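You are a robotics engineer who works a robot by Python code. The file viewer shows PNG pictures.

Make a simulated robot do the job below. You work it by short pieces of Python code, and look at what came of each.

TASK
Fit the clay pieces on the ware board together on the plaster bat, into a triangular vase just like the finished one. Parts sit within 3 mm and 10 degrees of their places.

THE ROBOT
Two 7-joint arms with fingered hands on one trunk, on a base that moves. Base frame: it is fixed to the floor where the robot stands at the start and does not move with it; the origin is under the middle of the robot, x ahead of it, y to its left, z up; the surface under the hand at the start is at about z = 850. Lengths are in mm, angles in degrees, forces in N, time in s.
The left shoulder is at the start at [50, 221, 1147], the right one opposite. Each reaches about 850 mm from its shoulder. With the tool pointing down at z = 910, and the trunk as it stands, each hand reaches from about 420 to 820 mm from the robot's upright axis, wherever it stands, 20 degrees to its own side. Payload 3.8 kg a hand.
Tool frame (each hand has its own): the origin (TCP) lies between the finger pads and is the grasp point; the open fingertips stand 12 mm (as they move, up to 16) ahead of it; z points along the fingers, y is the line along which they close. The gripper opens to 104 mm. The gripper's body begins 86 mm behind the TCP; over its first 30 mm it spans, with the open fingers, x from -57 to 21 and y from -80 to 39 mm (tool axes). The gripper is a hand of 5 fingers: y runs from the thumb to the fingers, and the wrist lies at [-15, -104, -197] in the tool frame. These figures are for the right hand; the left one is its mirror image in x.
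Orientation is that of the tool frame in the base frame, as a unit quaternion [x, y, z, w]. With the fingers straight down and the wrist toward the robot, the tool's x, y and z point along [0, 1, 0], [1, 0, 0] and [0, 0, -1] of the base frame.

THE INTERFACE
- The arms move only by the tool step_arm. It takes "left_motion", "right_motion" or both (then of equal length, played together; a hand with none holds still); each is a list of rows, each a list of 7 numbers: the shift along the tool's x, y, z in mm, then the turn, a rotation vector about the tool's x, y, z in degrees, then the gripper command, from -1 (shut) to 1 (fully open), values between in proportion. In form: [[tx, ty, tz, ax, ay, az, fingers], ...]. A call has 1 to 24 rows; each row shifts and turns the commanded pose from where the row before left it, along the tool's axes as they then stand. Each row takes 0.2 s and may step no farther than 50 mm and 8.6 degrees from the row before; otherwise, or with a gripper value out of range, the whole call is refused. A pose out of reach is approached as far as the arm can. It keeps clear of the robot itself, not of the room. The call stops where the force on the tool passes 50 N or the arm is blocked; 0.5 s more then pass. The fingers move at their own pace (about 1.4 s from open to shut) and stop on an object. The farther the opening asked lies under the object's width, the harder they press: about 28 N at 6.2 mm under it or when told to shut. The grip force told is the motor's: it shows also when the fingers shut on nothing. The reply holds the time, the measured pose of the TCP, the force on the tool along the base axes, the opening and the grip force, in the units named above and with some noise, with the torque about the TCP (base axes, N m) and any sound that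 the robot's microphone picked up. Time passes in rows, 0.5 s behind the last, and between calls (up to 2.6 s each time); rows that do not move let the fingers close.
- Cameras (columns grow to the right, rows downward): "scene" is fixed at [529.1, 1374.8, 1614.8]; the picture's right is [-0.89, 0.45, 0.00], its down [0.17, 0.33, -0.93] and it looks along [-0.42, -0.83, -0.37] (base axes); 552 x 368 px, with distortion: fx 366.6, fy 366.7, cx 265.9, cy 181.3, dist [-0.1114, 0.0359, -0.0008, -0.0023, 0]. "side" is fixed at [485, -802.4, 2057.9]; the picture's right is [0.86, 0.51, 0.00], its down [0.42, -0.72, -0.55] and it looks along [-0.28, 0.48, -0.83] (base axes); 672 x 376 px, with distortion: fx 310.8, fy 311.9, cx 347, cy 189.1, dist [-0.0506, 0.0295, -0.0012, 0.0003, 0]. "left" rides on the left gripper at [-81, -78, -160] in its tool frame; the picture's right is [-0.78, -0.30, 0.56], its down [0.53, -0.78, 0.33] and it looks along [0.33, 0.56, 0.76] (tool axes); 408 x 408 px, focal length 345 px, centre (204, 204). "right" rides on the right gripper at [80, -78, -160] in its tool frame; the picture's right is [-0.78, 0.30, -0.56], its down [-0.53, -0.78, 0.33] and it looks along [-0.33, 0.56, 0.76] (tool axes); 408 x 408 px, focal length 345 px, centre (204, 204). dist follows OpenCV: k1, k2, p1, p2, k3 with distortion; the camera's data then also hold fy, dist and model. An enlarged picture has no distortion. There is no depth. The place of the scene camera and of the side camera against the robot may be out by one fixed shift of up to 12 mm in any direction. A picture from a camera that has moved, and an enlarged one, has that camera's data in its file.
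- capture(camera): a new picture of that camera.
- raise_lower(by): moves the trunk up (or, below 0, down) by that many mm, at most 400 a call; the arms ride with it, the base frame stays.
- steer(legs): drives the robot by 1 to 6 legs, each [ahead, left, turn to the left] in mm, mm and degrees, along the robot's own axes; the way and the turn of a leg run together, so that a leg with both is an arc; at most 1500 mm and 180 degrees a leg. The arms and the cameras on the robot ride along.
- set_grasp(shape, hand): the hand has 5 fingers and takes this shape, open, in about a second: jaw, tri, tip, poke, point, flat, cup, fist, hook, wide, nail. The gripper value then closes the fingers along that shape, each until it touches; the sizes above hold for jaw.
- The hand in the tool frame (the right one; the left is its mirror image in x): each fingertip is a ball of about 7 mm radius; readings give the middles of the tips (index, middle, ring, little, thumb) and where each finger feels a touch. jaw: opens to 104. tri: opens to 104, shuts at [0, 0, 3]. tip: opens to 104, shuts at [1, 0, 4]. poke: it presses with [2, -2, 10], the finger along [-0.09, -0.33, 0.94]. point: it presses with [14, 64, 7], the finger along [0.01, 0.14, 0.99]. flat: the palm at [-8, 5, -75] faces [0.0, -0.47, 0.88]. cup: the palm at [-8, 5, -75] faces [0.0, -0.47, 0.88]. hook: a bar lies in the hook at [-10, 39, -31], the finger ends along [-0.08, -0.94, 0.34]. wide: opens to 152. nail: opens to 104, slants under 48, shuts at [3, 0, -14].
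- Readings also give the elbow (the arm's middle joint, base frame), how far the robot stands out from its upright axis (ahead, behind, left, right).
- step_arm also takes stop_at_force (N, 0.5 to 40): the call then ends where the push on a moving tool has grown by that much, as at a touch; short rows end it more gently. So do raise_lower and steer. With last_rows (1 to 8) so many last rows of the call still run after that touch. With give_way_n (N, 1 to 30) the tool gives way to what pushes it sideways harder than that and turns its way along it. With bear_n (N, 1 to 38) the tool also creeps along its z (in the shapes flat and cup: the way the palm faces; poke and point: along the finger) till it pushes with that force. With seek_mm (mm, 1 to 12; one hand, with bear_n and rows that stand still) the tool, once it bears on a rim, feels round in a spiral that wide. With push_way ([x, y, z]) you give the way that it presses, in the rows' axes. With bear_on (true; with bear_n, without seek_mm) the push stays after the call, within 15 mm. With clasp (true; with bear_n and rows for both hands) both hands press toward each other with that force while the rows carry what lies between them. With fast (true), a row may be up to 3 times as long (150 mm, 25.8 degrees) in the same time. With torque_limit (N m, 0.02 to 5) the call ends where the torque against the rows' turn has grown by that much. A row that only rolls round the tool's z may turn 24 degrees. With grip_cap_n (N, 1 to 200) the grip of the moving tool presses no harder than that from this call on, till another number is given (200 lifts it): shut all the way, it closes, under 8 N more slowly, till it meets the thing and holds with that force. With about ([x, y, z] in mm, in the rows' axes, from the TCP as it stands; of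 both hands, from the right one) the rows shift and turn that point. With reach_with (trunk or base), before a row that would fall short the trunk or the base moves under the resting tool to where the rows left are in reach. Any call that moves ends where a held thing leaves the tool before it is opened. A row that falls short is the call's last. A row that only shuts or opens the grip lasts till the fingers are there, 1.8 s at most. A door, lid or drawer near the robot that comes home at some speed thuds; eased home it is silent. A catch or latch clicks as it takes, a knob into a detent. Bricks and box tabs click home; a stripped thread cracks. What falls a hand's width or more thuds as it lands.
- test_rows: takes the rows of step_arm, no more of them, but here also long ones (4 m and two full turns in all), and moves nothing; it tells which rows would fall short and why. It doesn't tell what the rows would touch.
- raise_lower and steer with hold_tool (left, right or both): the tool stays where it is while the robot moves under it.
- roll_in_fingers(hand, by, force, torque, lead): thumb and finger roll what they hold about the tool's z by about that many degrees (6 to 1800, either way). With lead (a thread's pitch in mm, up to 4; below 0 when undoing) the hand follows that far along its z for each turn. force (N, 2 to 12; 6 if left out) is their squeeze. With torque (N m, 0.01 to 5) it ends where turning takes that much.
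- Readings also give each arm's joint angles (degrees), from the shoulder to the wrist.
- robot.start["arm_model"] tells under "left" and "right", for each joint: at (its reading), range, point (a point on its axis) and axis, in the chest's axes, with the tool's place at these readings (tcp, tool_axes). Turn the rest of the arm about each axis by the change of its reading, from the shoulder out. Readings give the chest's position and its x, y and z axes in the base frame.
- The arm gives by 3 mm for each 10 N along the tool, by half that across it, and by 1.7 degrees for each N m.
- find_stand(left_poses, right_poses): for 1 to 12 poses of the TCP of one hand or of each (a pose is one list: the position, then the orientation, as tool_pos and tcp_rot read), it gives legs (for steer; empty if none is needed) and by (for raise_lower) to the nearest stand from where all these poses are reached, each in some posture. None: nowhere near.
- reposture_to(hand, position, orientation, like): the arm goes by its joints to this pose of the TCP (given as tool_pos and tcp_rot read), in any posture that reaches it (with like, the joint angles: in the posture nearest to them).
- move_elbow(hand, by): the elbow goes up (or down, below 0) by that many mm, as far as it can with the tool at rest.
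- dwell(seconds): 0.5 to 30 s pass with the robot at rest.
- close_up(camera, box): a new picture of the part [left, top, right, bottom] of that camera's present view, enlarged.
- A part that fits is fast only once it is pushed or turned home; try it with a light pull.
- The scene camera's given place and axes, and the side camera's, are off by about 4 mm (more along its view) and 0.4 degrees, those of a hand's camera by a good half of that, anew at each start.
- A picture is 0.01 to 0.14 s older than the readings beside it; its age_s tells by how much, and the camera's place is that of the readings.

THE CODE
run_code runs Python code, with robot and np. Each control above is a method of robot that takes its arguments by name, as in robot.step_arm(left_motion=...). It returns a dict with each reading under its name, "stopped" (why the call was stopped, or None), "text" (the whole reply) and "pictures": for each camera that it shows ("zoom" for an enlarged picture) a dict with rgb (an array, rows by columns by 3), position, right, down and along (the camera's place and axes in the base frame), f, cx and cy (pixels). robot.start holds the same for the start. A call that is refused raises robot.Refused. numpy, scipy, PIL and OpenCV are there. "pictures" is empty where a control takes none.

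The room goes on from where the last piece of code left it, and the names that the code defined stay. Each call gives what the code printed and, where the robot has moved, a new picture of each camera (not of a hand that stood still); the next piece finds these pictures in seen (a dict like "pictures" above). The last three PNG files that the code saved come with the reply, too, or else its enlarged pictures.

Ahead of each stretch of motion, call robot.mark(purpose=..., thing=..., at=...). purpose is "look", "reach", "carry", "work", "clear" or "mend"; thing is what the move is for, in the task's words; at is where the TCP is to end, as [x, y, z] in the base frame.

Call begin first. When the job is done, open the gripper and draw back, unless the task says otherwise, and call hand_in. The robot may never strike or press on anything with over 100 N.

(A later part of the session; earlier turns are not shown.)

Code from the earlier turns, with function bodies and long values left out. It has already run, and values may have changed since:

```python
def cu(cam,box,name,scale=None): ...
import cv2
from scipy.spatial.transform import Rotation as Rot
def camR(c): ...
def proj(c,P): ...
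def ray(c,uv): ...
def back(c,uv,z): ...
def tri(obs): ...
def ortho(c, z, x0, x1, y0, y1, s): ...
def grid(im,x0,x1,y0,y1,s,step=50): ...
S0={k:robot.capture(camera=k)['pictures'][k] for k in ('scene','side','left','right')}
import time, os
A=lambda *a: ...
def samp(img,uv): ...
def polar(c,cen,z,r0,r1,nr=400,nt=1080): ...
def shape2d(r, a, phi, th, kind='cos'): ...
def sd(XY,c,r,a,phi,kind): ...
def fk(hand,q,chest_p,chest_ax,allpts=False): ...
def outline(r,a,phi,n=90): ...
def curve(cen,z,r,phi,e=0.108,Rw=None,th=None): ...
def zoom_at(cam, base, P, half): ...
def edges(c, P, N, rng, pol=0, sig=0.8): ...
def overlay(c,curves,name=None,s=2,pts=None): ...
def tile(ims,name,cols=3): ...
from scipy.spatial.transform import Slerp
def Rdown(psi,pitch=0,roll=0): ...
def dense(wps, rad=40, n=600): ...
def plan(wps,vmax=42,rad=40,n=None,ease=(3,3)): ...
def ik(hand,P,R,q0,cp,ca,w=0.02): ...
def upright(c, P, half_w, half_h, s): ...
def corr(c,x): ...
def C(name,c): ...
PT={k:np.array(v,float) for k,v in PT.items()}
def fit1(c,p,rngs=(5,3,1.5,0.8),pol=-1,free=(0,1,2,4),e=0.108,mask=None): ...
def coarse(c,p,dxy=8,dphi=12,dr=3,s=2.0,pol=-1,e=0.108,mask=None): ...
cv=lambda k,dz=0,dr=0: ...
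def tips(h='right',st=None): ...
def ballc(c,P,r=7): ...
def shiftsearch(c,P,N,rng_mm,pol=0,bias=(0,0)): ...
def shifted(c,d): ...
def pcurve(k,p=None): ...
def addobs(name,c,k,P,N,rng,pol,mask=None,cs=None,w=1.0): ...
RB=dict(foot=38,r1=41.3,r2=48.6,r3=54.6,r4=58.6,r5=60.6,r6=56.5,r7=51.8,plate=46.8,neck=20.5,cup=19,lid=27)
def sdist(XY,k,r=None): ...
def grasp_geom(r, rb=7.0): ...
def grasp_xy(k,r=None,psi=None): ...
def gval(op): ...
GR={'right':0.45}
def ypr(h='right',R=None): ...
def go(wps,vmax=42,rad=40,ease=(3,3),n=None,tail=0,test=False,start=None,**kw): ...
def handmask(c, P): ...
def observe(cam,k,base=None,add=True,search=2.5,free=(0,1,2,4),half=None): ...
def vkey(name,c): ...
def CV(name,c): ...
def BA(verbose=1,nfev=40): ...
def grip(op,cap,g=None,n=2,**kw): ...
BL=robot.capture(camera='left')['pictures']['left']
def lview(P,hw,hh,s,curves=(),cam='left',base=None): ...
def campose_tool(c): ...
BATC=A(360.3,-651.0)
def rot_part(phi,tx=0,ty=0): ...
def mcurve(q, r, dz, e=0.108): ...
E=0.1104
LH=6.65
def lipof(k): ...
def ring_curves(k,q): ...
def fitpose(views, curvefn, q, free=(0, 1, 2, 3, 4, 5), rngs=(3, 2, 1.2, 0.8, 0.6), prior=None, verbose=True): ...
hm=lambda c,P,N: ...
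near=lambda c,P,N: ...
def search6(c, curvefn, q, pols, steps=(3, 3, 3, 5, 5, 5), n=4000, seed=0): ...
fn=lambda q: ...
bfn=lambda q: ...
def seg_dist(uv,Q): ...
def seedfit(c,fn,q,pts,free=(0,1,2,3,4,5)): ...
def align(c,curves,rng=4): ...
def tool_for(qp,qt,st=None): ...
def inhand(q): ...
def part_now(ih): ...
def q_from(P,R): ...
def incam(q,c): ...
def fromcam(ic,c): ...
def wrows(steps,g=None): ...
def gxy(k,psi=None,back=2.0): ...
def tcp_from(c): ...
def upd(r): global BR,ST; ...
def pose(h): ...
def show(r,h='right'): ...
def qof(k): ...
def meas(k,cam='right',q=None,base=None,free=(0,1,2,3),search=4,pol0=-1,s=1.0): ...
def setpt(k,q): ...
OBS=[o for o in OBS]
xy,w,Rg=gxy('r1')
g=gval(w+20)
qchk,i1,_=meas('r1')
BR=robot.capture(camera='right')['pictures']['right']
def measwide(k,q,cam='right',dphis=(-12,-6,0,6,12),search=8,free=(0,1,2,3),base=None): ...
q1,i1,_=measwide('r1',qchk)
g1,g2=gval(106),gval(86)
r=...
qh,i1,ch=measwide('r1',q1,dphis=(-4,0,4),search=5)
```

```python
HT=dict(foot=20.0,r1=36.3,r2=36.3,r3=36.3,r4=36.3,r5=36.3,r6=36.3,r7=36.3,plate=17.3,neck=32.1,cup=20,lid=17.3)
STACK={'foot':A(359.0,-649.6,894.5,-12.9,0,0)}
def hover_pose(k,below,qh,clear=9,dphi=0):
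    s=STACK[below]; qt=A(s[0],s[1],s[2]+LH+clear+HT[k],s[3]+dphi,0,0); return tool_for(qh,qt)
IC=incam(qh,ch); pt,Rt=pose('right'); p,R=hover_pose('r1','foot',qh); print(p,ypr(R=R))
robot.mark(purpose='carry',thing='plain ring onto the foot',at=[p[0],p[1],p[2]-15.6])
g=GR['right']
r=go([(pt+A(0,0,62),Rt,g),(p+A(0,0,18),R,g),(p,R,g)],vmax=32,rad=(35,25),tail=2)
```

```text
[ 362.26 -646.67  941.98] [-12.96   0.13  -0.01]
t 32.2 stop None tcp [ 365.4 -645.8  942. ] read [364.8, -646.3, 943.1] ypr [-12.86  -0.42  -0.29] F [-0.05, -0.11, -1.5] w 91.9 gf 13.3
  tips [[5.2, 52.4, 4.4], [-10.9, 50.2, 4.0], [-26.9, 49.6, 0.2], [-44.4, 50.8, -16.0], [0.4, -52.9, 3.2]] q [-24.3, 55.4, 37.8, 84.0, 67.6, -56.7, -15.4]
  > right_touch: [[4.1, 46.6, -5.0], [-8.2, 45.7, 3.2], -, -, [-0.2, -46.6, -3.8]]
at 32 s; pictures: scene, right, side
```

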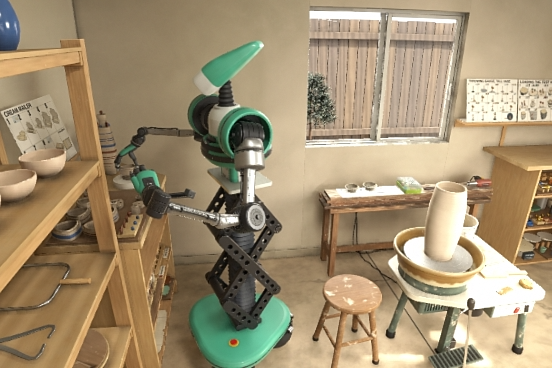

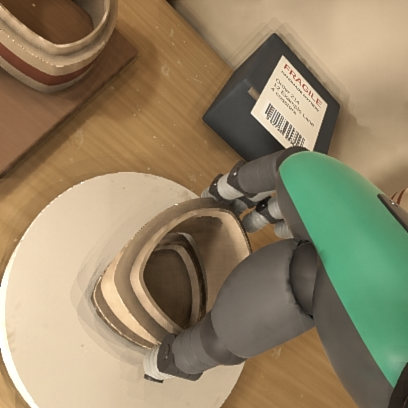

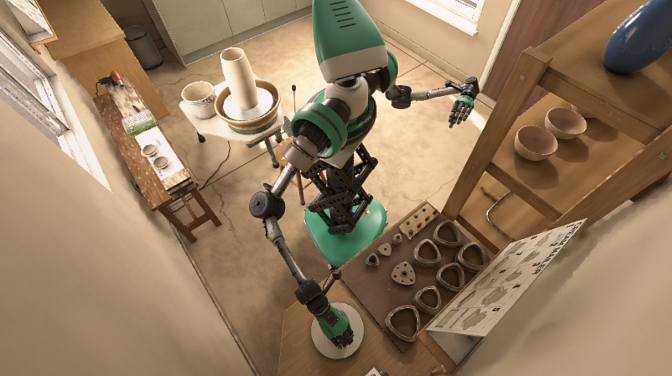

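```python
def hidden_by(q,r0,r1,h,grow=0.6):
    # mask: True where the sight line to P misses the held part (top pose q, radii bottom r0, top r1)
    def m(c,P,N):
        R=rot_part(*q[3:6]); a=(P-q[:3])@R; o=(c['position']-q[:3])@R; vis=np.ones(len(P),bool)
        for z,r in ((-h,r0),(-h/2,(r0+r1)/2),(0,r1)):
            t=(z-a[:,2])/(o[2]-a[:,2]); X=a+(o-a)*t[:,None]
            vis&=~((t>0)&(sd(X[:,:2],A(0,0),r+grow,E*r,0,'cos')<0))
        return vis&handmask(c,P)
    return m
def both(*ms): return lambda c,P,N: np.logical_and.reduce([m(c,P,N) for m in ms])
def low_curves(k,q):
    r=PT[k][4]; return ring_curves(k,q)+[mcurve(q,r-lipof(k)+1.7,LH,E)]
def hover_check(k,below,pol0=0,img=True):
    global IC
    fn=lambda q: ring_curves(k,q)+[mcurve(q,RB[k],-HT[k],E)]; q=fromcam(IC,CV('right',BR)); s=STACK[below].copy()
    ch=CV('right',zoom_at('right',BR,np.vstack([fn(q)[0][0],low_curves(below,s)[0][0]]),6))
    spec=[(0,pol0,hm)]+([(1,1,hm)] if len(fn(q))>2 else [])
    q=fitpose([(ch,spec,0.12)],fn,q,rngs=(2.5,2,1.5,1,.7,.6),prior=(2,2,2,3,3,3))
    hid=hidden_by(q,RB[k],PT[k][4],HT[k]); fl=lambda q: low_curves(below,q)
    zl=CV('left',zoom_at('left',BL,[s[0],s[1],s[2]+20],PT[k][4]+20))
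    P,N=fl(s)[0]; m=near(zl,P,N); zla=align(zl,[(P[m],N[m])],5)
    ims=[overlay(ch,[x[0] for x in fn(q)]+[fl(s)[0][0][hid(ch,*fl(s)[0])]],s=1.6),overlay(upright(zla,[s[0],s[1],s[2]+20],72,55,4.8),[x[0] for x in fn(q)]+[x[0] for x in fl(s)[:2]],s=1)]
    tile(ims,'z1.png'); return q,ch,zla,fn,fl,hid
q,ch,zla,fn,fl,hid=hover_check('r1','foot')
```

```text
fit [ 361.92 -649.96  946.52  -14.44    0.5    -3.32] +- [0.13 0.17 0.36 0.39 0.43 0.51] [(64, 35), (60, 45)]
align mm [-3.85 -1.98]
at 32 s; pictures: z1.png
```

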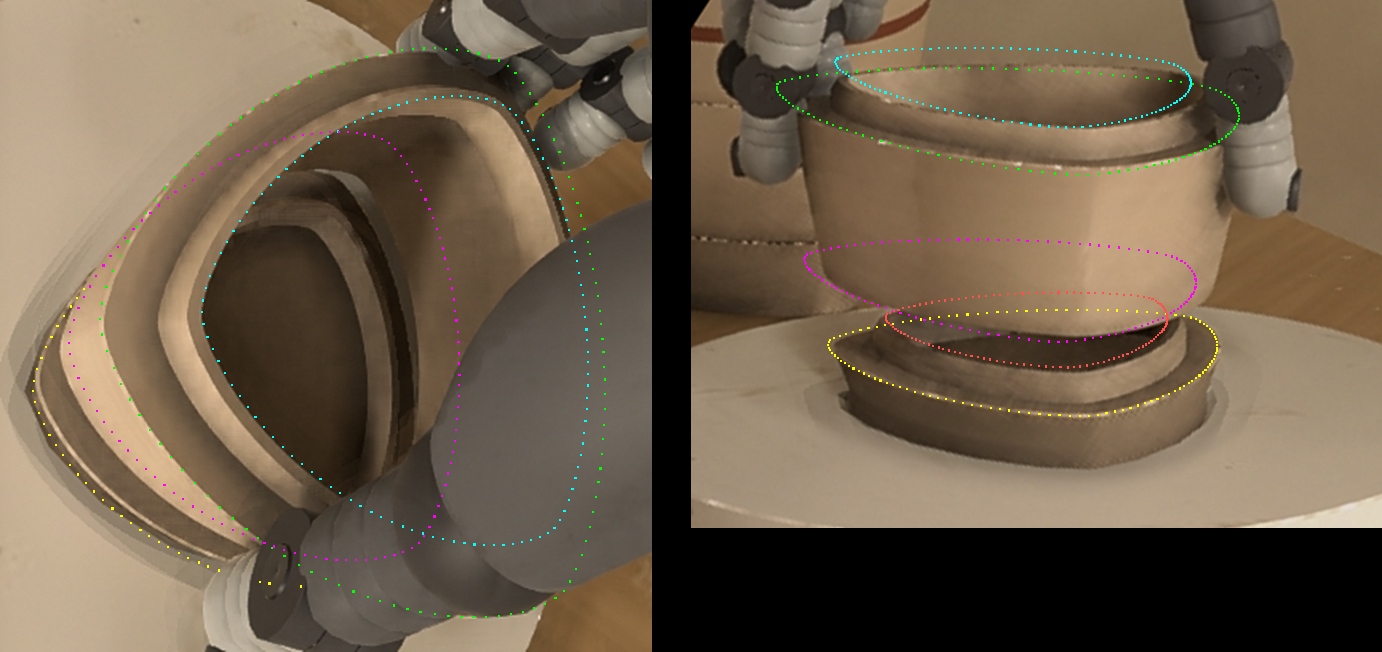

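```python
_P1,_N1=curve((0,0),0,1.0,0,E)
def mcurve(q,r,dz,e=None):
    R=rot_part(*q[3:6]); P=_P1*r; P=P+[0,0,dz]; return P@R.T+q[:3],_N1@R.T
_camR=camR; _cache={}
def camR(c):
    k=(tuple(c['right']),tuple(c['down']))
    if k not in _cache:
        if len(_cache)>5000: _cache.clear()
        _cache[k]=_camR(c)
    return _cache[k]
def samp(img,uv):
    uv=np.asarray(uv); sh=uv.shape[:-1]; m=(uv.reshape(-1,2)-0.5).astype(np.float32); n=len(m); W=1024; pad=(-n)%W
    m=np.vstack([m,np.zeros((pad,2),np.float32)]).reshape(-1,W,2)
    o=cv2.remap(img.astype(np.float32),m[...,0],m[...,1],cv2.INTER_LINEAR,borderMode=cv2.BORDER_REPLICATE)
    return o.reshape(-1,img.shape[2])[:n].reshape(*sh,img.shape[2]).astype(float)
def gn(views,fn,q,free,rngs,prior=None,q0=None):
    q=np.array(q,float); free=list(free); q0=q.copy() if q0 is None else q0
    for rng in rngs:
        cv=fn(q); ob=[]
        for c,spec,sg in views:
            for ci,pol,mk in spec:
                P,N=cv[ci]; uv,n,w=edges(c,P,N,rng,pol); ok=w>0.02
                if mk is not None: ok&=mk(c,P,N)
                ob.append((c,ci,ok,uv[ok],n[ok],np.linalg.norm(P.mean(0)-c['position'])/c['f'],max(sg,rng/5)))
        def res(q):
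            cv=fn(q); return [((proj(c,cv[ci][0][ok])-uv)*n).sum(1)*sc for c,ci,ok,uv,n,sc,s in ob]
        S=np.concatenate([np.full(o[2].sum(),o[6]) for o in ob]); r0=np.concatenate(res(q))
        J=np.stack([(np.concatenate(res(q+1e-2*np.eye(len(q))[j]))-r0)/1e-2 for j in free],1); dx=np.zeros(len(free))
        for it in range(8):
            r=r0+J@dx; W=0.16/S**2/(1+(r/S)**2); H=J.T@(J*W[:,None])+1e-3*np.eye(len(free)); b=J.T@(W*r)
            if prior is not None:
                pw=1/np.array(prior,float)[free]**2; H+=np.diag(pw); b+=pw*(q[free]+dx-q0[free])
            dx-=np.linalg.solve(H,b)
        q[free]+=dx
    rs=res(q); score=sum(np.exp(-(r/(1.6*o[6]))**2).sum() for r,o in zip(rs,ob))
    return q,score,[(len(r),int((np.abs(r)<2*o[6]).sum())) for r,o in zip(rs,ob)],np.sqrt(np.diag(np.linalg.inv(H)))
def robust(views,fn,q,sig,free=(0,1,2,3,4,5),n=40,prior=None,label=''):
    rng=np.random.default_rng(1); out=[]; q=np.array(q,float); m=np.zeros(len(q)); m[list(free)]=1
    for i in range(n):
        q1=q+(rng.normal(size=len(q))*sig*m if i else 0); out.append(gn(views,fn,q1,free,(3,2,1.3,.9,.6) if i%2 else (1.8,1.3,.9,.6),prior,q))
    out.sort(key=lambda o:-o[1]); best=out[0]
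    for i in range(n//2):
        o=gn(views,fn,best[0]+rng.normal(size=len(q))*np.array(sig)*m*0.4,free,(1.3,.9,.6),prior,q); out.append(o)
        if o[1]>best[1]: best=o
    same=sum(np.abs(o[0]-best[0])[:3].max()<0.5 for o in out)
    print(label,best[0],'+-',best[3],'score',round(best[1]),best[2],'found',same,'x'); return best[0]
t0=time.time()
front=lambda c,P,N: ((N*((c['position']-P)/np.linalg.norm(c['position']-P,axis=1,keepdims=True))).sum(1)>0.12)&handmask(c,P)
q0_=fromcam(IC,CV('right',BR))
qh2=robust([(ch,[(0,0,hm),(1,1,hm),(2,0,front)],0.12),(zla,[(0,0,near),(1,0,hm),(2,0,front)],0.25)],fn,q0_,A(1.2,1.2,1,2,3,2),label='held')
hid=hidden_by(qh2,RB['r1'],PT['r1'][4],HT['r1'])
ql=robust([(ch,[(0,0,hid)],0.12),(zla,[(0,0,near),(1,0,both(near,hid))],0.25)],fl,STACK['foot'],A(1,1,.5,1,0,0),free=(0,1,2,3),label='low')
zb=CV('right',zoom_at('right',BR,curve(BATC,883,92,0,0)[0],4))
qb3=fitpose([(zb,[(0,-1,hm)],0.12)],bfn,A(359,-650,883,-12.3,91.82),free=(0,1,2),rngs=(2,1,.6))
print(time.time()-t0)
tile([overlay(ch,[x[0] for x in fn(qh2)]+[x[0] for x in fl(ql)[:2]],s=1.6),overlay(upright(zla,[359,-650,915],72,55,4.8),[x[0] for x in fn(qh2)]+[x[0] for x in fl(ql)[:2]],s=1)],'z1.png')
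```

```text
held [ 361.86 -649.74  944.7   -14.3     3.14   -1.57] +- [0.05 0.05 0.08 0.21 0.11 0.1 ] score 194 [(75, 42), (50, 27), (38, 26), (50, 43), (109, 68), (53, 36)] found 51 x
low [ 359.23 -650.09  894.03  -15.99    0.      0.  ] +- [0.09 0.12 0.1  0.36] score 96 [(31, 21), (71, 70), (67, 40)] found 55 x
fit [ 360.61 -649.82  883.78  -12.3    91.82] +- [0.16 0.14 0.19] [(41, 39)]
17.916349172592163
at 32 s; pictures: z1.png
```

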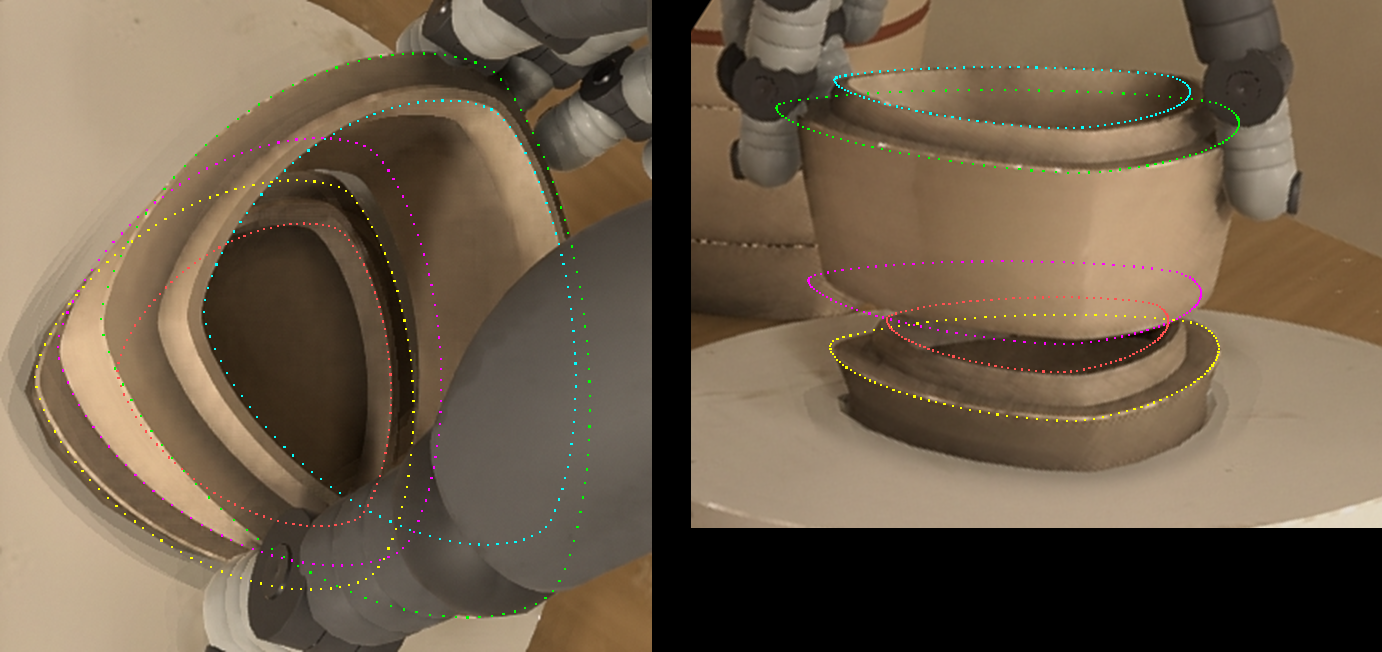

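```python
RB.update(r1=41.06,r2=48.42,r3=54.4,r4=58.4,r5=60.52,r7=51.44,plate=46.6)
LSH=A(0,0)
def joint(k,below,q_init=None,n=24,sig=A(1.2,1.2,1,2,2.5,2, .8,.8,.5,1, .8,.8,0),showimg=True):
    global LSH
    q=fromcam(IC,CV('right',BR)) if q_init is None else q_init; s=STACK[below].copy()
    haslip=k not in('lid','plate')
    hc=lambda q,h: [ring_curves(k,q)[0],ring_curves(k,q)[-1],mcurve(q,RB[k],-h,E)]
    ch=CV('right',zoom_at('right',BR,np.vstack([hc(q,HT[k])[0][0],low_curves(below,s)[0][0]]),6))
    zl=CV('left',zoom_at('left',BL,[s[0],s[1],s[2]+20],max(PT[k][4],PT[below][4])+20))
    P,N=low_curves(below,s)[0]; m=near(zl,P,N); d=shiftsearch(zl,P[m],N[m],7,0)*np.linalg.norm(s[:3]-zl['position'])/zl['f']
    Rl=camR(zl)
    def fn(x):
        cv=hc(x[:6],x[12])+low_curves(below,np.r_[x[6:10],0,0])[:2]; sh=x[10]*Rl[0]+x[11]*Rl[1]
        return cv+[(P+sh,N) for P,N in cv]
    x=np.r_[q,s[:4],d,HT[k]]
    inner=PT[k][4]-lipof(k)
    def hidf(q):
        h0=hidden_by(q,RB[k],PT[k][4],HT[k])
        def m(c,P,N):
            R=rot_part(*q[3:6]); a=(P-q[:3])@R; o=(c['position']-q[:3])@R; thru=np.ones(len(P),bool)
            for z,r in ((-HT[k]+7,RB[k]-12.5),(-HT[k],RB[k]-8.5),(LH,inner-1)):
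                t=(z-a[:,2])/(o[2]-a[:,2]); X=a+(o-a)*t[:,None]; thru&=sd(X[:,:2],A(0,0),r,E*r,0,'cos')<0
            return h0(c,P,N)|(thru&handmask(c,P)&haslip)
        return m
    def cached(m):
        st={}
        def f(c,P,N):
            key=(id(c),round(float(P[0,2])/3))
            if key not in st: st[key]=m(c,P,N)
            return st[key]
        return f
    pr=(3,3,3,4,4,4, 2,2,1.5,0.7, 3,3,0.3)
    for rep in range(2):
        hid=cached(hidf(x[:6]))
        views=[(ch,[(0,0,hm),(2,0,front),(3,0,hid),(4,0,hid)]+([(1,1,hm)] if haslip else []),0.12),(zl,[(5,0,near),(7,0,front),(8,0,near),(9,0,both(near,hid))]+([(6,0,hm)] if haslip else []),0.25)]
        x=robust(views,fn,x,sig*(1 if rep==0 else 0.4),free=range(13),n=n if rep==0 else 4,prior=pr,label='joint') if rep==0 else gn(views,fn,x,range(13),(.8,.6),pr,np.r_[q,s[:4],d,HT[k]])[0]
    cv=fn(x)
    if showimg: tile([overlay(ch,[c[0] for c in cv[:3]]+[c[0][hid(ch,*c)] for c in cv[3:5]],s=1.6),overlay(upright(zl,[s[0],s[1],s[2]+20],72,55,4.8),[c[0] for c in cv[5:]],s=1)],'z1.png')
    print('held',x[:6],'low',x[6:10],'leftshift',x[10:12],'H',x[12].round(2),'rel',x[:3]-x[6:9])
    return x[:6],np.r_[x[6:10],0,0],ch
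t0=time.time(); STACK['foot']=A(360.3,-649.8,895,-13,0,0)
qh,ql,ch=joint('r1','foot',qh2); print(time.time()-t0)
```

```text
joint [ 361.28 -649.16  945.85  -13.63    2.99   -1.55  360.59 -649.4   895.03  -12.53   -0.75   -2.16   35.34] +- [0.06 0.07 0.15 0.18 0.09 0.1  0.07 0.1  0.17 0.26 0.12 0.15 0.1 ] score 377 [(75, 34), (38, 36), (47, 37), (50, 48), (47, 47), (51, 33), (59, 53), (71, 48), (45, 41), (116, 108)] found 32 x
held [ 361.29 -649.15  945.88  -13.61    3.02   -1.55] low [ 360.59 -649.41  895.01  -12.51] leftshift [-0.66 -2.19] H 35.36 rel [ 0.69  0.26 50.87]
11.798302173614502
at 32 s; pictures: z1.png
```

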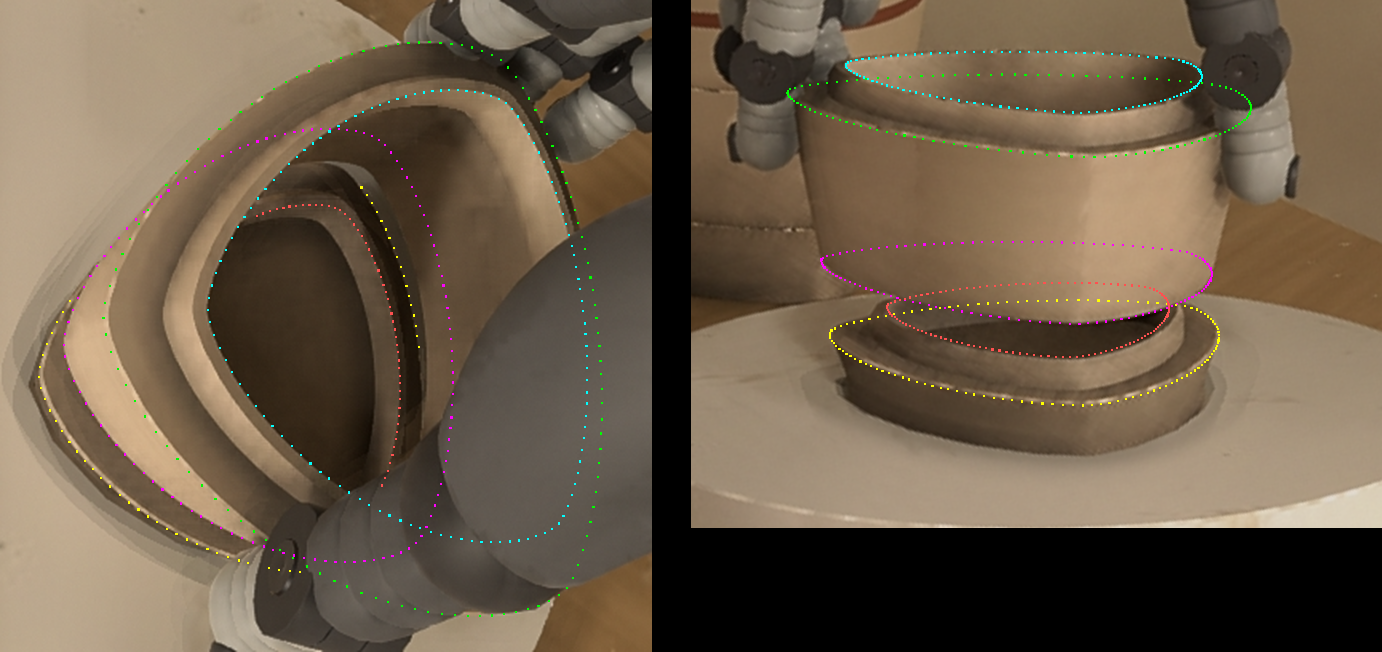

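```python
HT.update({k:35.7 for k in('r1','r2','r3','r4','r5','r6','r7')})
def rows_to(poses,g=None):
    p,R=pose('right'); rows=[]; g=GR['right'] if g is None else g
    for p2,R2 in poses:
        rows.append(np.r_[R.T@(p2-p),Rot.from_matrix(R.T@R2).as_rotvec(degrees=True),g].round(3).tolist()); p,R=p2,R2
    return rows
def seat(k,qh,ql,force=6,extra=2.5,above=2.0,lh=None):
    lh=LH if lh is None else lh; z=ql[2]+HT[k]; gap=qh[2]-z
    def tp(f,dz):
        t=A(ql[0],ql[1],z+dz,ql[3],0,0); q=qh+(t-qh)*f; q[2]=z+dz; return tool_for(qh,q)
    a=lh+above; ps=[tp(0.55,gap-(gap-a)*0.35),tp(1,gap-(gap-a)*0.75),tp(1,a)] if gap>a+1 else [tp(1,min(gap,a))]
    ps+=[tp(1,d) for d in np.linspace(min(gap,a),-extra,5)[1:]]
    r=upd(robot.step_arm(right_motion=rows_to(ps),stop_at_force=force)); show(r)
    q=fromcam(IC,CV('right',BR)); print('part by rigid grip',q,'above seat',(q[2]-z).round(2)); return r
IC=incam(qh,ch); STACK['foot']=ql
r=seat('r1',qh,ql)
```

```text
t 34.0 stop None tcp [ 364.3 -645.8  927. ] read [362.4, -646.9, 927.3] ypr [-11.65   0.25  -3.62] F [-1.1, -0.9, 1.9] w 91.8 gf 12.7
  tips [[5.3, 51.7, 4.1], [-10.9, 50.2, 4.0], [-26.9, 49.6, 0.2], [-44.4, 50.8, -16.0], [0.4, -52.9, 3.2]] q [-24.4, 55.3, 35.3, 84.1, 64.7, -54.5, -15.6]
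  > right_touch: [[4.7, 47.4, -6.3], [-8.4, 45.9, 2.6], -, -, [0.6, -46.2, -5.2]]
part by rigid grip [ 360.33 -649.    931.13  -12.42   -0.07   -0.16] above seat 0.42
at 34 s; pictures: scene, right, side
```

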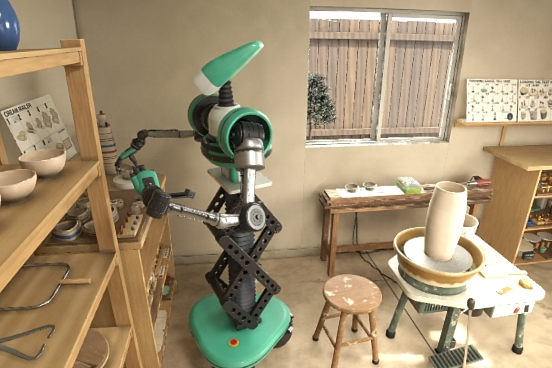

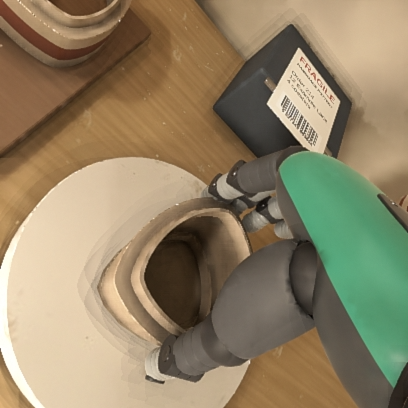

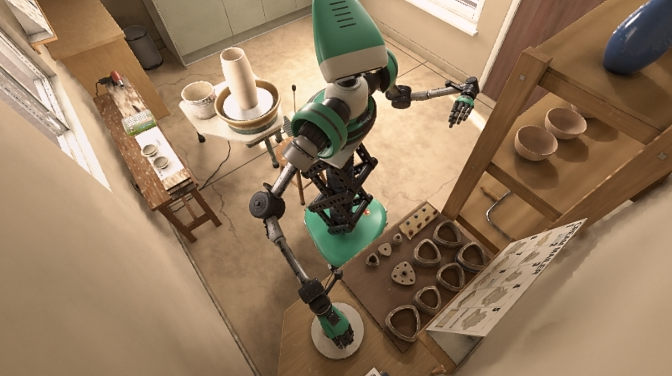

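```python
def seam(z,hw=66,hh=30,s=8,name='z1.png'):
    c=STACK['foot']; im=lview([c[0],c[1],z],hw,hh,s); im.save(name); return im
seam(905)
```

```text
at 34 s; pictures: z1.png
```

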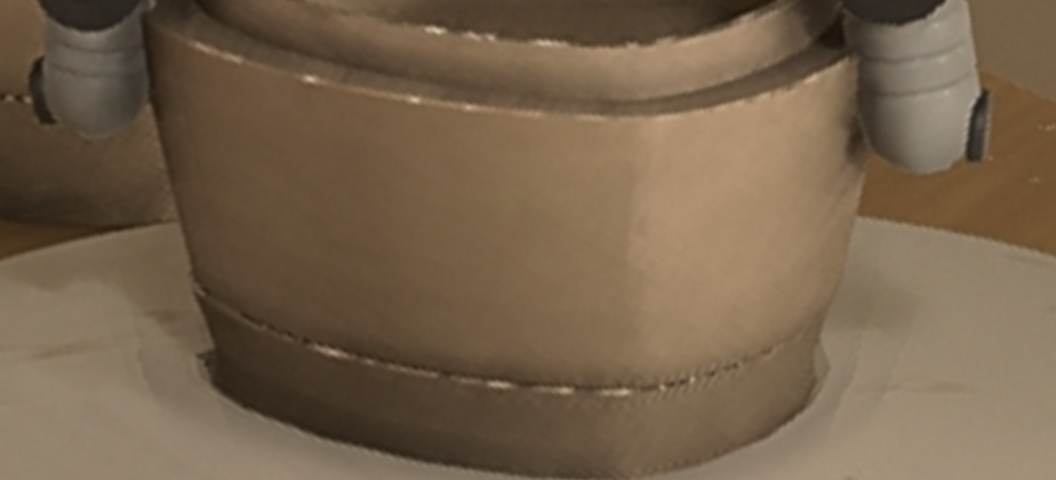

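```python
pt,Rt=pose('right')
robot.mark(purpose='work',thing='plain ring pushed home',at=(pt-A(0,0,1)).tolist())
r=upd(robot.step_arm(right_motion=wrows([(0,0,-2),(0,0,0),(0,0,0)]))); show(r)
STACK['r1']=A(360.5,-649.3,930.8,-12.5,0,0)
def release(op,up=2.0,thing=''):
    pt,Rt=pose('right'); robot.mark(purpose='clear',thing=thing,at=(pt+A(0,0,40)).tolist())
    g=gval(op) if op>1 else op; r=upd(robot.step_arm(right_motion=wrows([(0,0,up)])+wrows([(0,0,0)],g))); GR['right']=g; show(r); return r
r=release(115,3.5,'plain ring')
q2,i2,_=measwide('r2',qof('r2'),cam='side',dphis=(0,),search=6,free=(0,1,3))
xy,w,Rg=gxy('r2'); print(xy,w)
robot.mark(purpose='reach',thing='ring with one red line',at=[*xy,891])
pt,Rt=pose('right'); g=gval(w+14)
r=go([(pt+A(0,0,48),Rt,GR['right']),(A(*(xy-12*Rg[:2,1]),958),Rg,g),(A(*xy,930),Rg,g)],vmax=40,rad=(25,20),tail=1,test=True)
```

```text
t 34.7 stop None tcp [ 363.8 -648.7  926. ] read [362.7, -646.9, 926.8] ypr [-11.74   0.18  -3.68] F [-0.56, -0.7, 4.9] w 91.3 gf 12.6
  tips [[5.3, 51.7, 4.1], [-10.9, 50.2, 4.0], [-26.9, 49.6, 0.2], [-44.4, 50.8, -16.0], [0.4, -52.9, 3.2]] q [-24.3, 55.3, 35.1, 84.0, 64.7, -54.3, -15.7]
  > right_touch: [[5.2, 47.2, -5.8], [-8.9, 46.1, 2.8], -, -, [-0.9, -47.0, -5.1]]
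t 36.6 stop None tcp [ 364.1 -646.8  926.9] read [362.8, -646.9, 927.4] ypr [-11.63   0.4   -3.54] F [-0.7, 1.5, -0.4] w 112.6 gf 0.2
  tips [[5.8, 64.3, -0.5], [-10.8, 63.9, 1.0], [-28.0, 65.3, -3.9], [-42.7, 60.6, -22.0], [0.7, -65.5, -1.6]] q [-24.4, 55.3, 35.3, 84.2, 64.6, -54.6, -15.5]
fit [ 637.63 -270.15  896.61  -29.87    0.      0.  ] +- [0.04 0.06 0.17] [(107, 81), (99, 52)]
[ 641.42 -269.33] 106.93547381266868
t 40.2 stop None tcp [ 640.7 -267.8  928.3] read [640.6, -268.2, 929.1] ypr [-30.18   0.35  -0.1 ] F [-0.6, 0.0, -0.2] w 119.1 gf 0.1
  tips [[6.0, 66.6, -1.6], [-11.3, 67.5, -0.3], [-28.5, 67.3, -4.9], [-43.2, 64.9, -23.4], [-0.8, -67.3, -3.2]] q [45.0, 21.6, -31.4, 67.3, 8.9, -74.3, 49.9]
at 40 s; pictures: scene, right, side, 168_zoom.png
```

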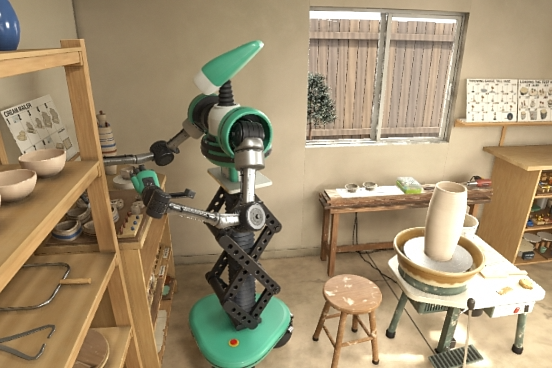

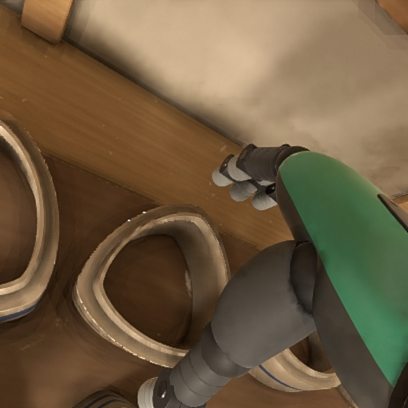

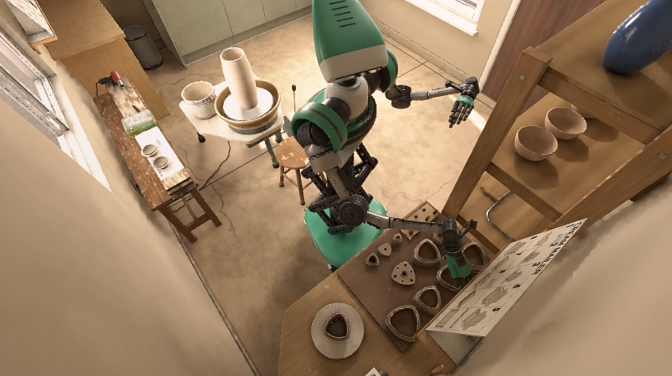

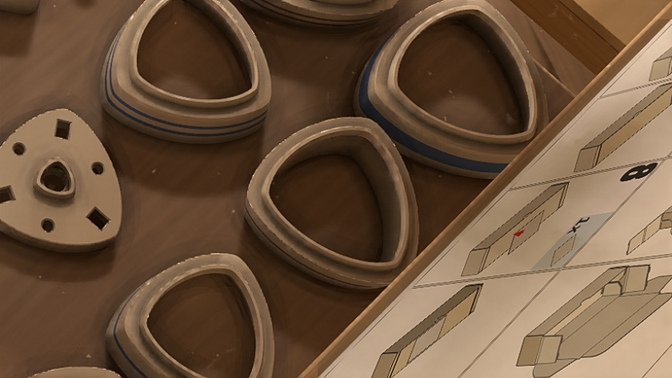

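```python
q2,i2,ch=measwide('r2',qof('r2'),dphis=(0,),search=6); print('in tool',inhand(q2)[0])
dv=q2[:3]-qof('r2')[:3]; print('view offset',dv)
xy,w,Rg=gxy('r2',back=0)
for back_ in (2,0,-2,-3):
    xy,w,Rg=gxy('r2',back=back_); th=xy+Rg[:2,:2]@A(-0.8,-67.3)
    print(back_,'thumb centre to r6 top/bottom',sdist(th,'r6',51.44),sdist(th,'r6',53),'to r2',sdist(th,'r2'),'index to r2',sdist(xy+Rg[:2,:2]@A(6,66.6),'r2'))
z=CV('side',zoom_at('side',S0['side'],[360,-650,920],70)); qs,i3,_=measwide('r1',STACK['r1'],cam='side',dphis=(0,),search=4,free=(0,1,3))
tile([i2,i3.resize((672,378))],'z1.png')
```

```text
fit [ 637.95 -269.67  897.6   -29.67    0.      0.  ] +- [0.06 0.1  0.22 0.21] [(76, 53), (55, 48)]
in tool [-3.   -1.25 30.67]
view offset [0.33 0.37 0.99]
2 thumb centre to r6 top/bottom [9.4] [7.7] to r2 [15.84] index to r2 [10.91]
0 thumb centre to r6 top/bottom [11.35] [9.65] to r2 [13.84] index to r2 [12.81]
-2 thumb centre to r6 top/bottom [13.3] [11.61] to r2 [11.84] index to r2 [14.71]
-3 thumb centre to r6 top/bottom [14.28] [12.59] to r2 [10.85] index to r2 [15.66]
fit [ 358.   -649.3   930.8   -11.99    0.      0.  ] +- [0.05 0.04 0.21] [(25, 15), (120, 101)]
at 40 s; pictures: z1.png
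```

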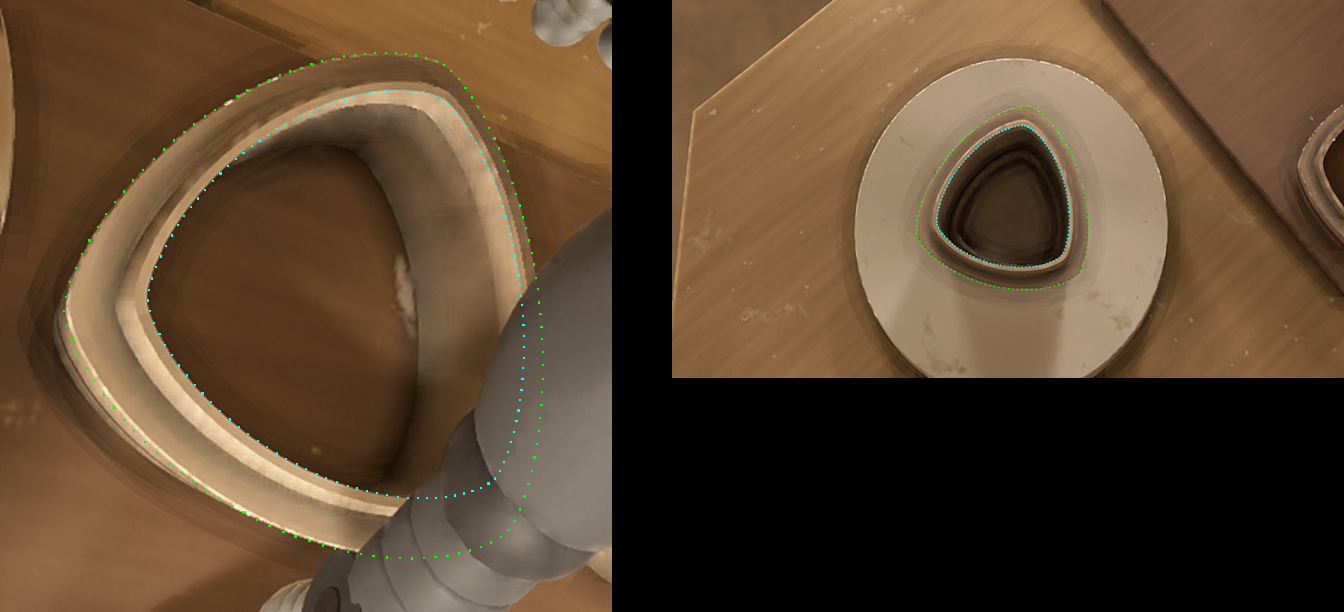

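```python
def gdescend(k,q,back=0,dz=-8,thing='',psi=None,xo=2.5):
    w,o=grasp_geom(PT[k][4]); R=Rdown(q[3] if psi is None else psi); pt,Rt=pose('right')
    p=q[:3]+(o-back)*R[:,1]+xo*R[:,0]+A(0,0,dz)
    robot.mark(purpose='reach',thing=thing,at=p.tolist())
    mid=p.copy(); mid[2]=max(q[2]+19,(pt[2]+p[2])/2)
    r=go([(mid,R,GR['right']),(p,R,GR['right'])],vmax=13,rad=(6,),ease=(2,3)); return w
w=gdescend('r2',q2,back=-1,thing='ring with one red line')
r=grip(w-9,14)
q2h,i2,ch=measwide('r2',q2,dphis=(-3,0,3),search=5); print('in tool',inhand(q2h)[0]); i2.save('z1.png')
```

```text
t 41.5 stop None tcp [ 644.9 -272.3  890.2] read [645.1, -272.7, 891.9] ypr [-29.48  -0.21   0.06] F [0.2, 0.2, 0.8] w 119.1 gf 0.2
  tips [[6.0, 66.6, -1.6], [-11.3, 67.5, -0.3], [-28.5, 67.3, -4.9], [-43.2, 64.9, -23.4], [-0.8, -67.3, -3.2]] q [44.0, 20.3, -32.1, 61.6, 7.4, -67.6, 50.3]
t 43.3 stop None tcp [ 644.9 -272.7  891.2] read [645.2, -272.7, 892.4] ypr [-29.55  -0.09   0.07] F [-0.03, 0.39, 0.81] w 99.7 gf 2.7
  tips [[6.3, 62.3, 1.4], [-10.8, 58.7, 3.3], [-28.6, 56.3, -0.6], [-42.7, 55.1, -18.6], [-1.1, -60.9, 0.9]] q [44.1, 20.3, -32.0, 61.5, 7.6, -67.6, 50.2]
  > right_touch: [[5.5, 55.5, -6.2], -, -, -, [-0.2, -51.8, -5.9]]
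fit [ 640.32 -270.67  897.23  -27.9     0.      0.  ] +- [0.08 0.11 0.24 0.25] [(78, 51), (50, 33)]
in tool [-0.53 -4.96 -6.02]
at 43 s; pictures: scene, right, side, z1.png
```

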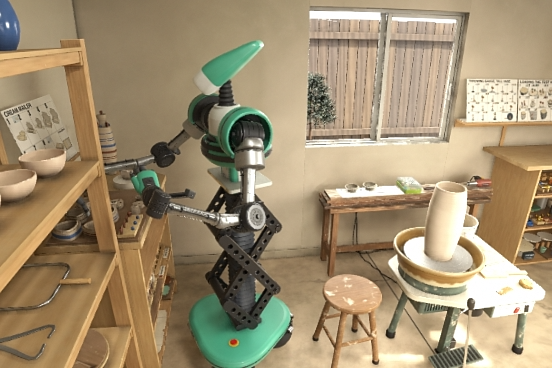

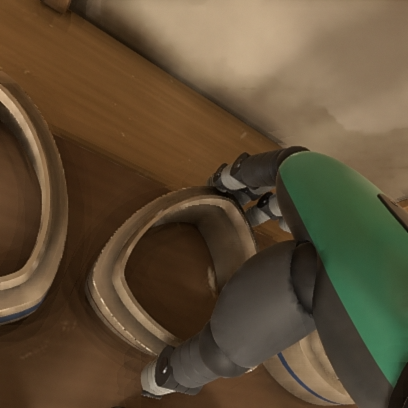

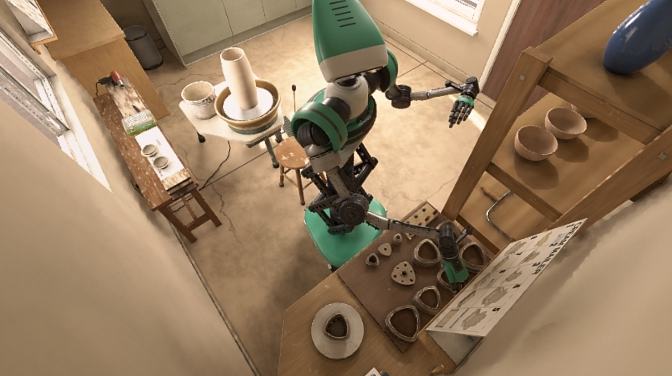

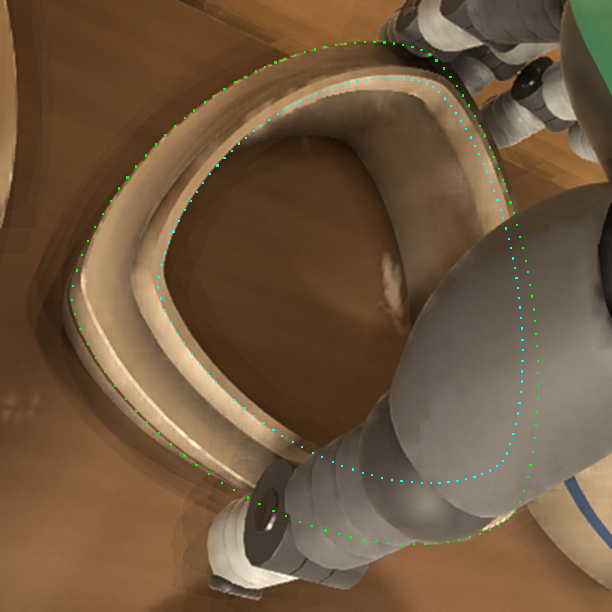

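```python
r=grip(w-18,14)
def heldfit(k,q,n=16,free=(0,1,2,3,4,5),prior=(4,4,1.5,4,2,2),pol0=0,s=1.5):
    fn=lambda q: [ring_curves(k,q)[0],ring_curves(k,q)[-1],mcurve(q,RB[k],-HT[k],E)]
    ch=CV('right',zoom_at('right',BR,fn(q)[0][0],9))
    q=robust([(ch,[(0,pol0,hm),(2,0,front)]+([(1,1,hm)] if k not in('lid','plate') else []),0.12)],fn,q,A(2,2,.7,2,1,1),free=free,n=n,prior=prior,label=k)
    overlay(ch,[c[0] for c in fn(q)],'z1.png',s=s); print('in tool',inhand(q)[0]); return q,ch
q2h,ch=heldfit('r2',q2h)
```

```text
t 44.1 stop None tcp [ 645.5 -272.   892.6] read [644.9, -272.9, 892.3] ypr [-29.45  -0.09   0.17] F [0.89, 0.67, 3.75] w 100.8 gf 14.2
  tips [[5.9, 60.1, 2.1], [-12.9, 56.3, 4.0], [-27.2, 51.0, 0.2], [-42.1, 50.0, -16.5], [-1.1, -60.9, 0.9]] q [44.1, 20.3, -31.9, 61.5, 7.7, -67.7, 50.1]
  > right_touch: [[4.7, 54.5, -5.5], [-9.4, 51.9, 2.5], -, -, [-0.1, -51.3, -4.9]]
r2 [ 641.5  -271.94  896.94  -30.26   -0.5     0.21] +- [0.05 0.07 0.16 0.14 0.11 0.14] score 96 [(82, 59), (30, 27), (53, 32)] found 12 x
in tool [-1.93 -3.54 -4.35]
at 44 s; pictures: scene, side, z1.png
```

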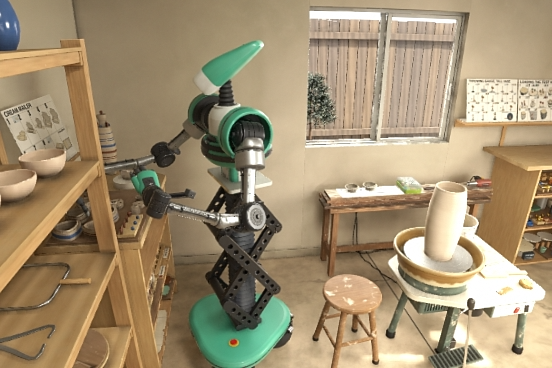

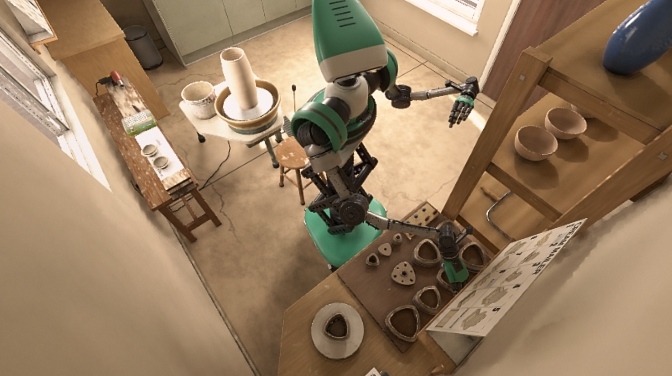

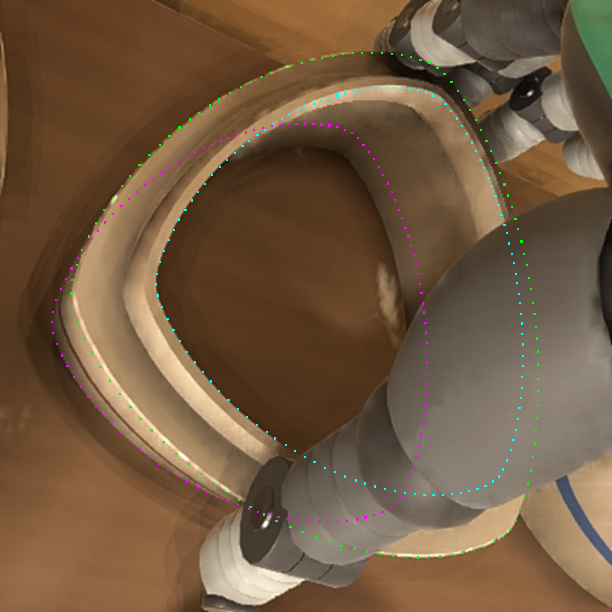

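```python
def carry(k,below,qh,ch,thing,lift=60,roll=-3.0,pitch=0,dphi=0,via=None,clear=9,vmax=36,test=False):
    global IC
    IC=incam(qh,ch); pt,Rt=pose('right'); s=STACK[below]; ih=inhand(qh)
    psi=s[3]+dphi-(qh[3]-ypr()[0]); R=Rdown(psi,pitch,roll)
    p=A(s[0],s[1],s[2]+LH+clear+HT[k])-R@ih[0]; g=GR['right']
    robot.mark(purpose='carry',thing=thing,at=(p-A(0,0,LH+clear)).tolist())
    wps=[(pt+A(0,0,lift),Rt,g)]+(via or [])
    last=wps[-1][0]; d=(p-last)[:2]; d/=np.linalg.norm(d)
    if p[2]>last[2]+10: wps.append((np.r_[p[:2]-d*135,p[2]+16],Slerp([0,1],Rot.from_matrix([wps[-1][1],R]))(0.7).as_matrix(),g))
    wps+=[(p+A(0,0,18),R,g),(p,R,g)]
    return go(wps,vmax=vmax,rad=[22]+[60]*(len(wps)-3)+[22],tail=2,test=test)
r=carry('r2','r1',q2h,ch,'ring with one red line onto the stack',lift=66)
q=fromcam(IC,CV('right',BR)); q[4:6]=[0,0]
qh,ql,ch=joint('r2','r1',q); print('in tool',inhand(qh)[0])
```

```text
t 49.2 stop None tcp [ 363.7 -649.4  975.8] read [362.9, -648.9, 975.7] ypr [-11.58  -0.21  -3.06] F [-0.13, 0.09, -1.8] w 98.2 gf 14.1
  tips [[6.4, 59.3, 2.9], [-10.7, 55.9, 4.2], [-27.2, 49.6, 0.5], [-41.5, 50.4, -16.0], [-0.9, -59.5, 2.4]] q [-25.8, 56.5, 42.0, 87.7, 65.7, -60.8, -14.7]
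  > right_touch: [[5.1, 52.5, -3.5], [-8.9, 52.4, 3.0], -, -, [-0.6, -53.6, -4.2]]
joint [ 359.63 -651.21  977.45  -11.23   -3.49    0.77  359.61 -651.18  929.86  -11.75   -2.09   -3.28   35.54] +- [0.07 0.07 0.16 0.2  0.09 0.11 0.07 0.1  0.16 0.23 0.13 0.15 0.11] score 350 [(78, 28), (31, 15), (70, 59), (45, 34), (53, 38), (57, 38), (60, 51), (70, 67), (29, 17), (118, 106)] found 20 x
held [ 359.63 -651.24  977.4   -11.22   -3.58    0.78] low [ 359.6  -651.21  929.82  -11.77] leftshift [-2.08 -3.31] H 35.49 rel [ 0.02 -0.03 47.58]
in tool [-2.74 -3.65 -1.46]
at 49 s; pictures: scene, right, side, z1.png
```

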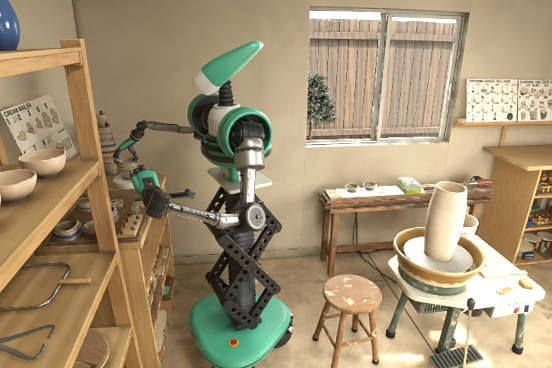

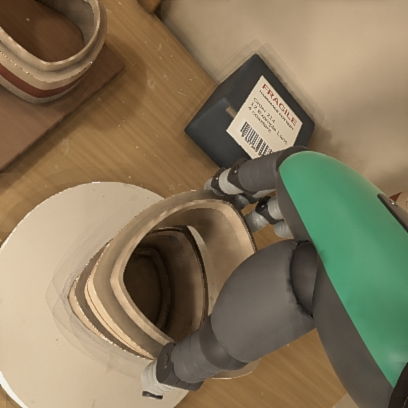

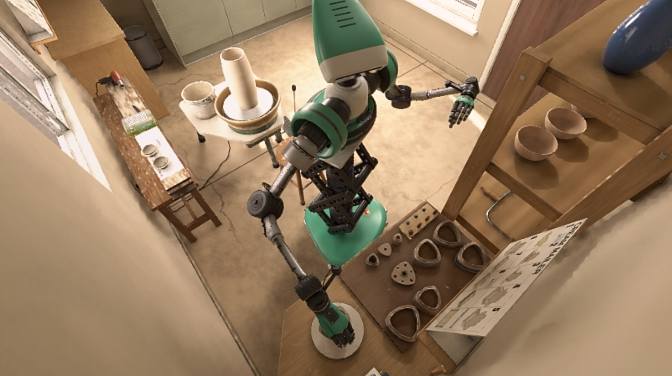

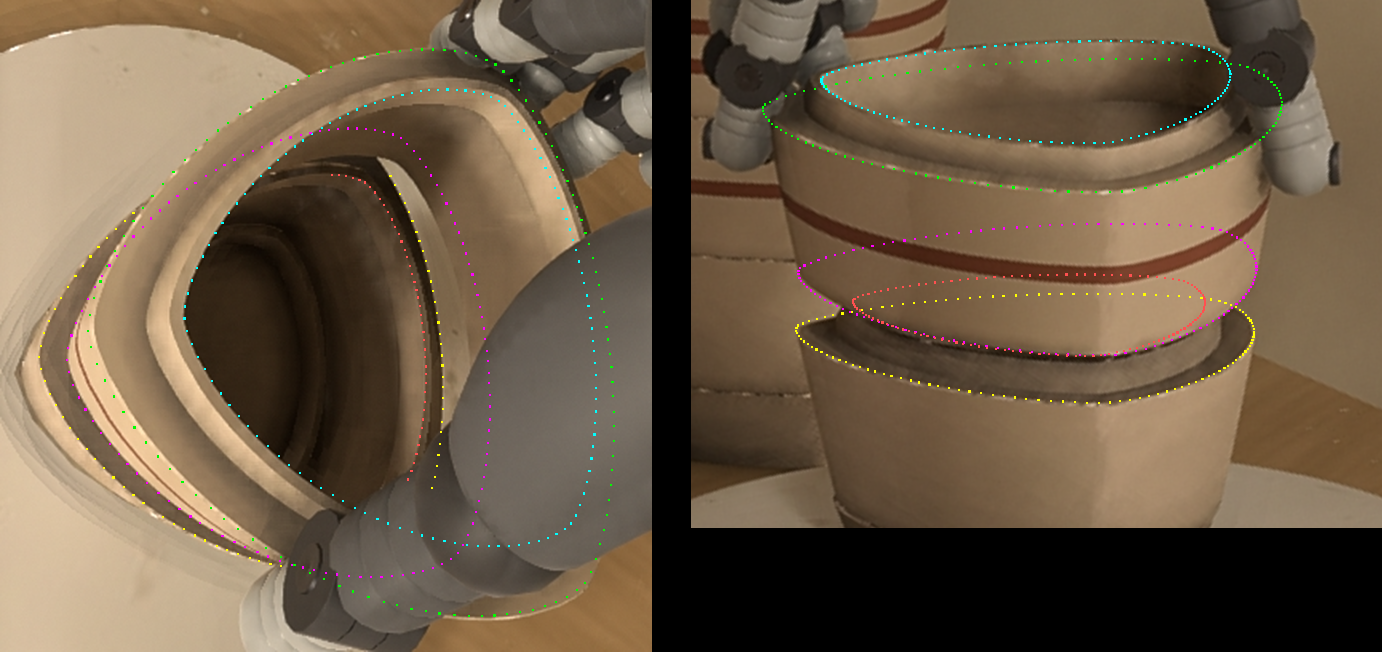

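```python
IC=incam(qh,ch); STACK['r1']=ql
r=seat('r2',qh,ql,force=7,extra=4.5)
seam(940,hh=34)
```

```text
t 51.0 stop None tcp [ 364.4 -648.8  962.4] read [363.7, -649.3, 964.0] ypr [-12.01  -0.2    0.39] F [0.5, -0.5, 4.5] w 98.2 gf 14.3
  tips [[4.8, 58.8, 3.1], [-10.7, 55.9, 4.2], [-27.2, 49.6, 0.5], [-41.5, 50.4, -16.0], [0.7, -60.0, 1.0]] q [-23.4, 56.1, 40.1, 83.9, 69.0, -60.3, -16.7]
  > right_touch: [[4.2, 52.9, -4.8], [-10.2, 52.4, 2.9], -, -, [-0.2, -52.4, -4.9]]
part by rigid grip [ 360.28 -650.74  963.85  -11.64   -0.18    0.1 ] above seat -1.67
at 51 s; pictures: scene, right, side, z1.png
```

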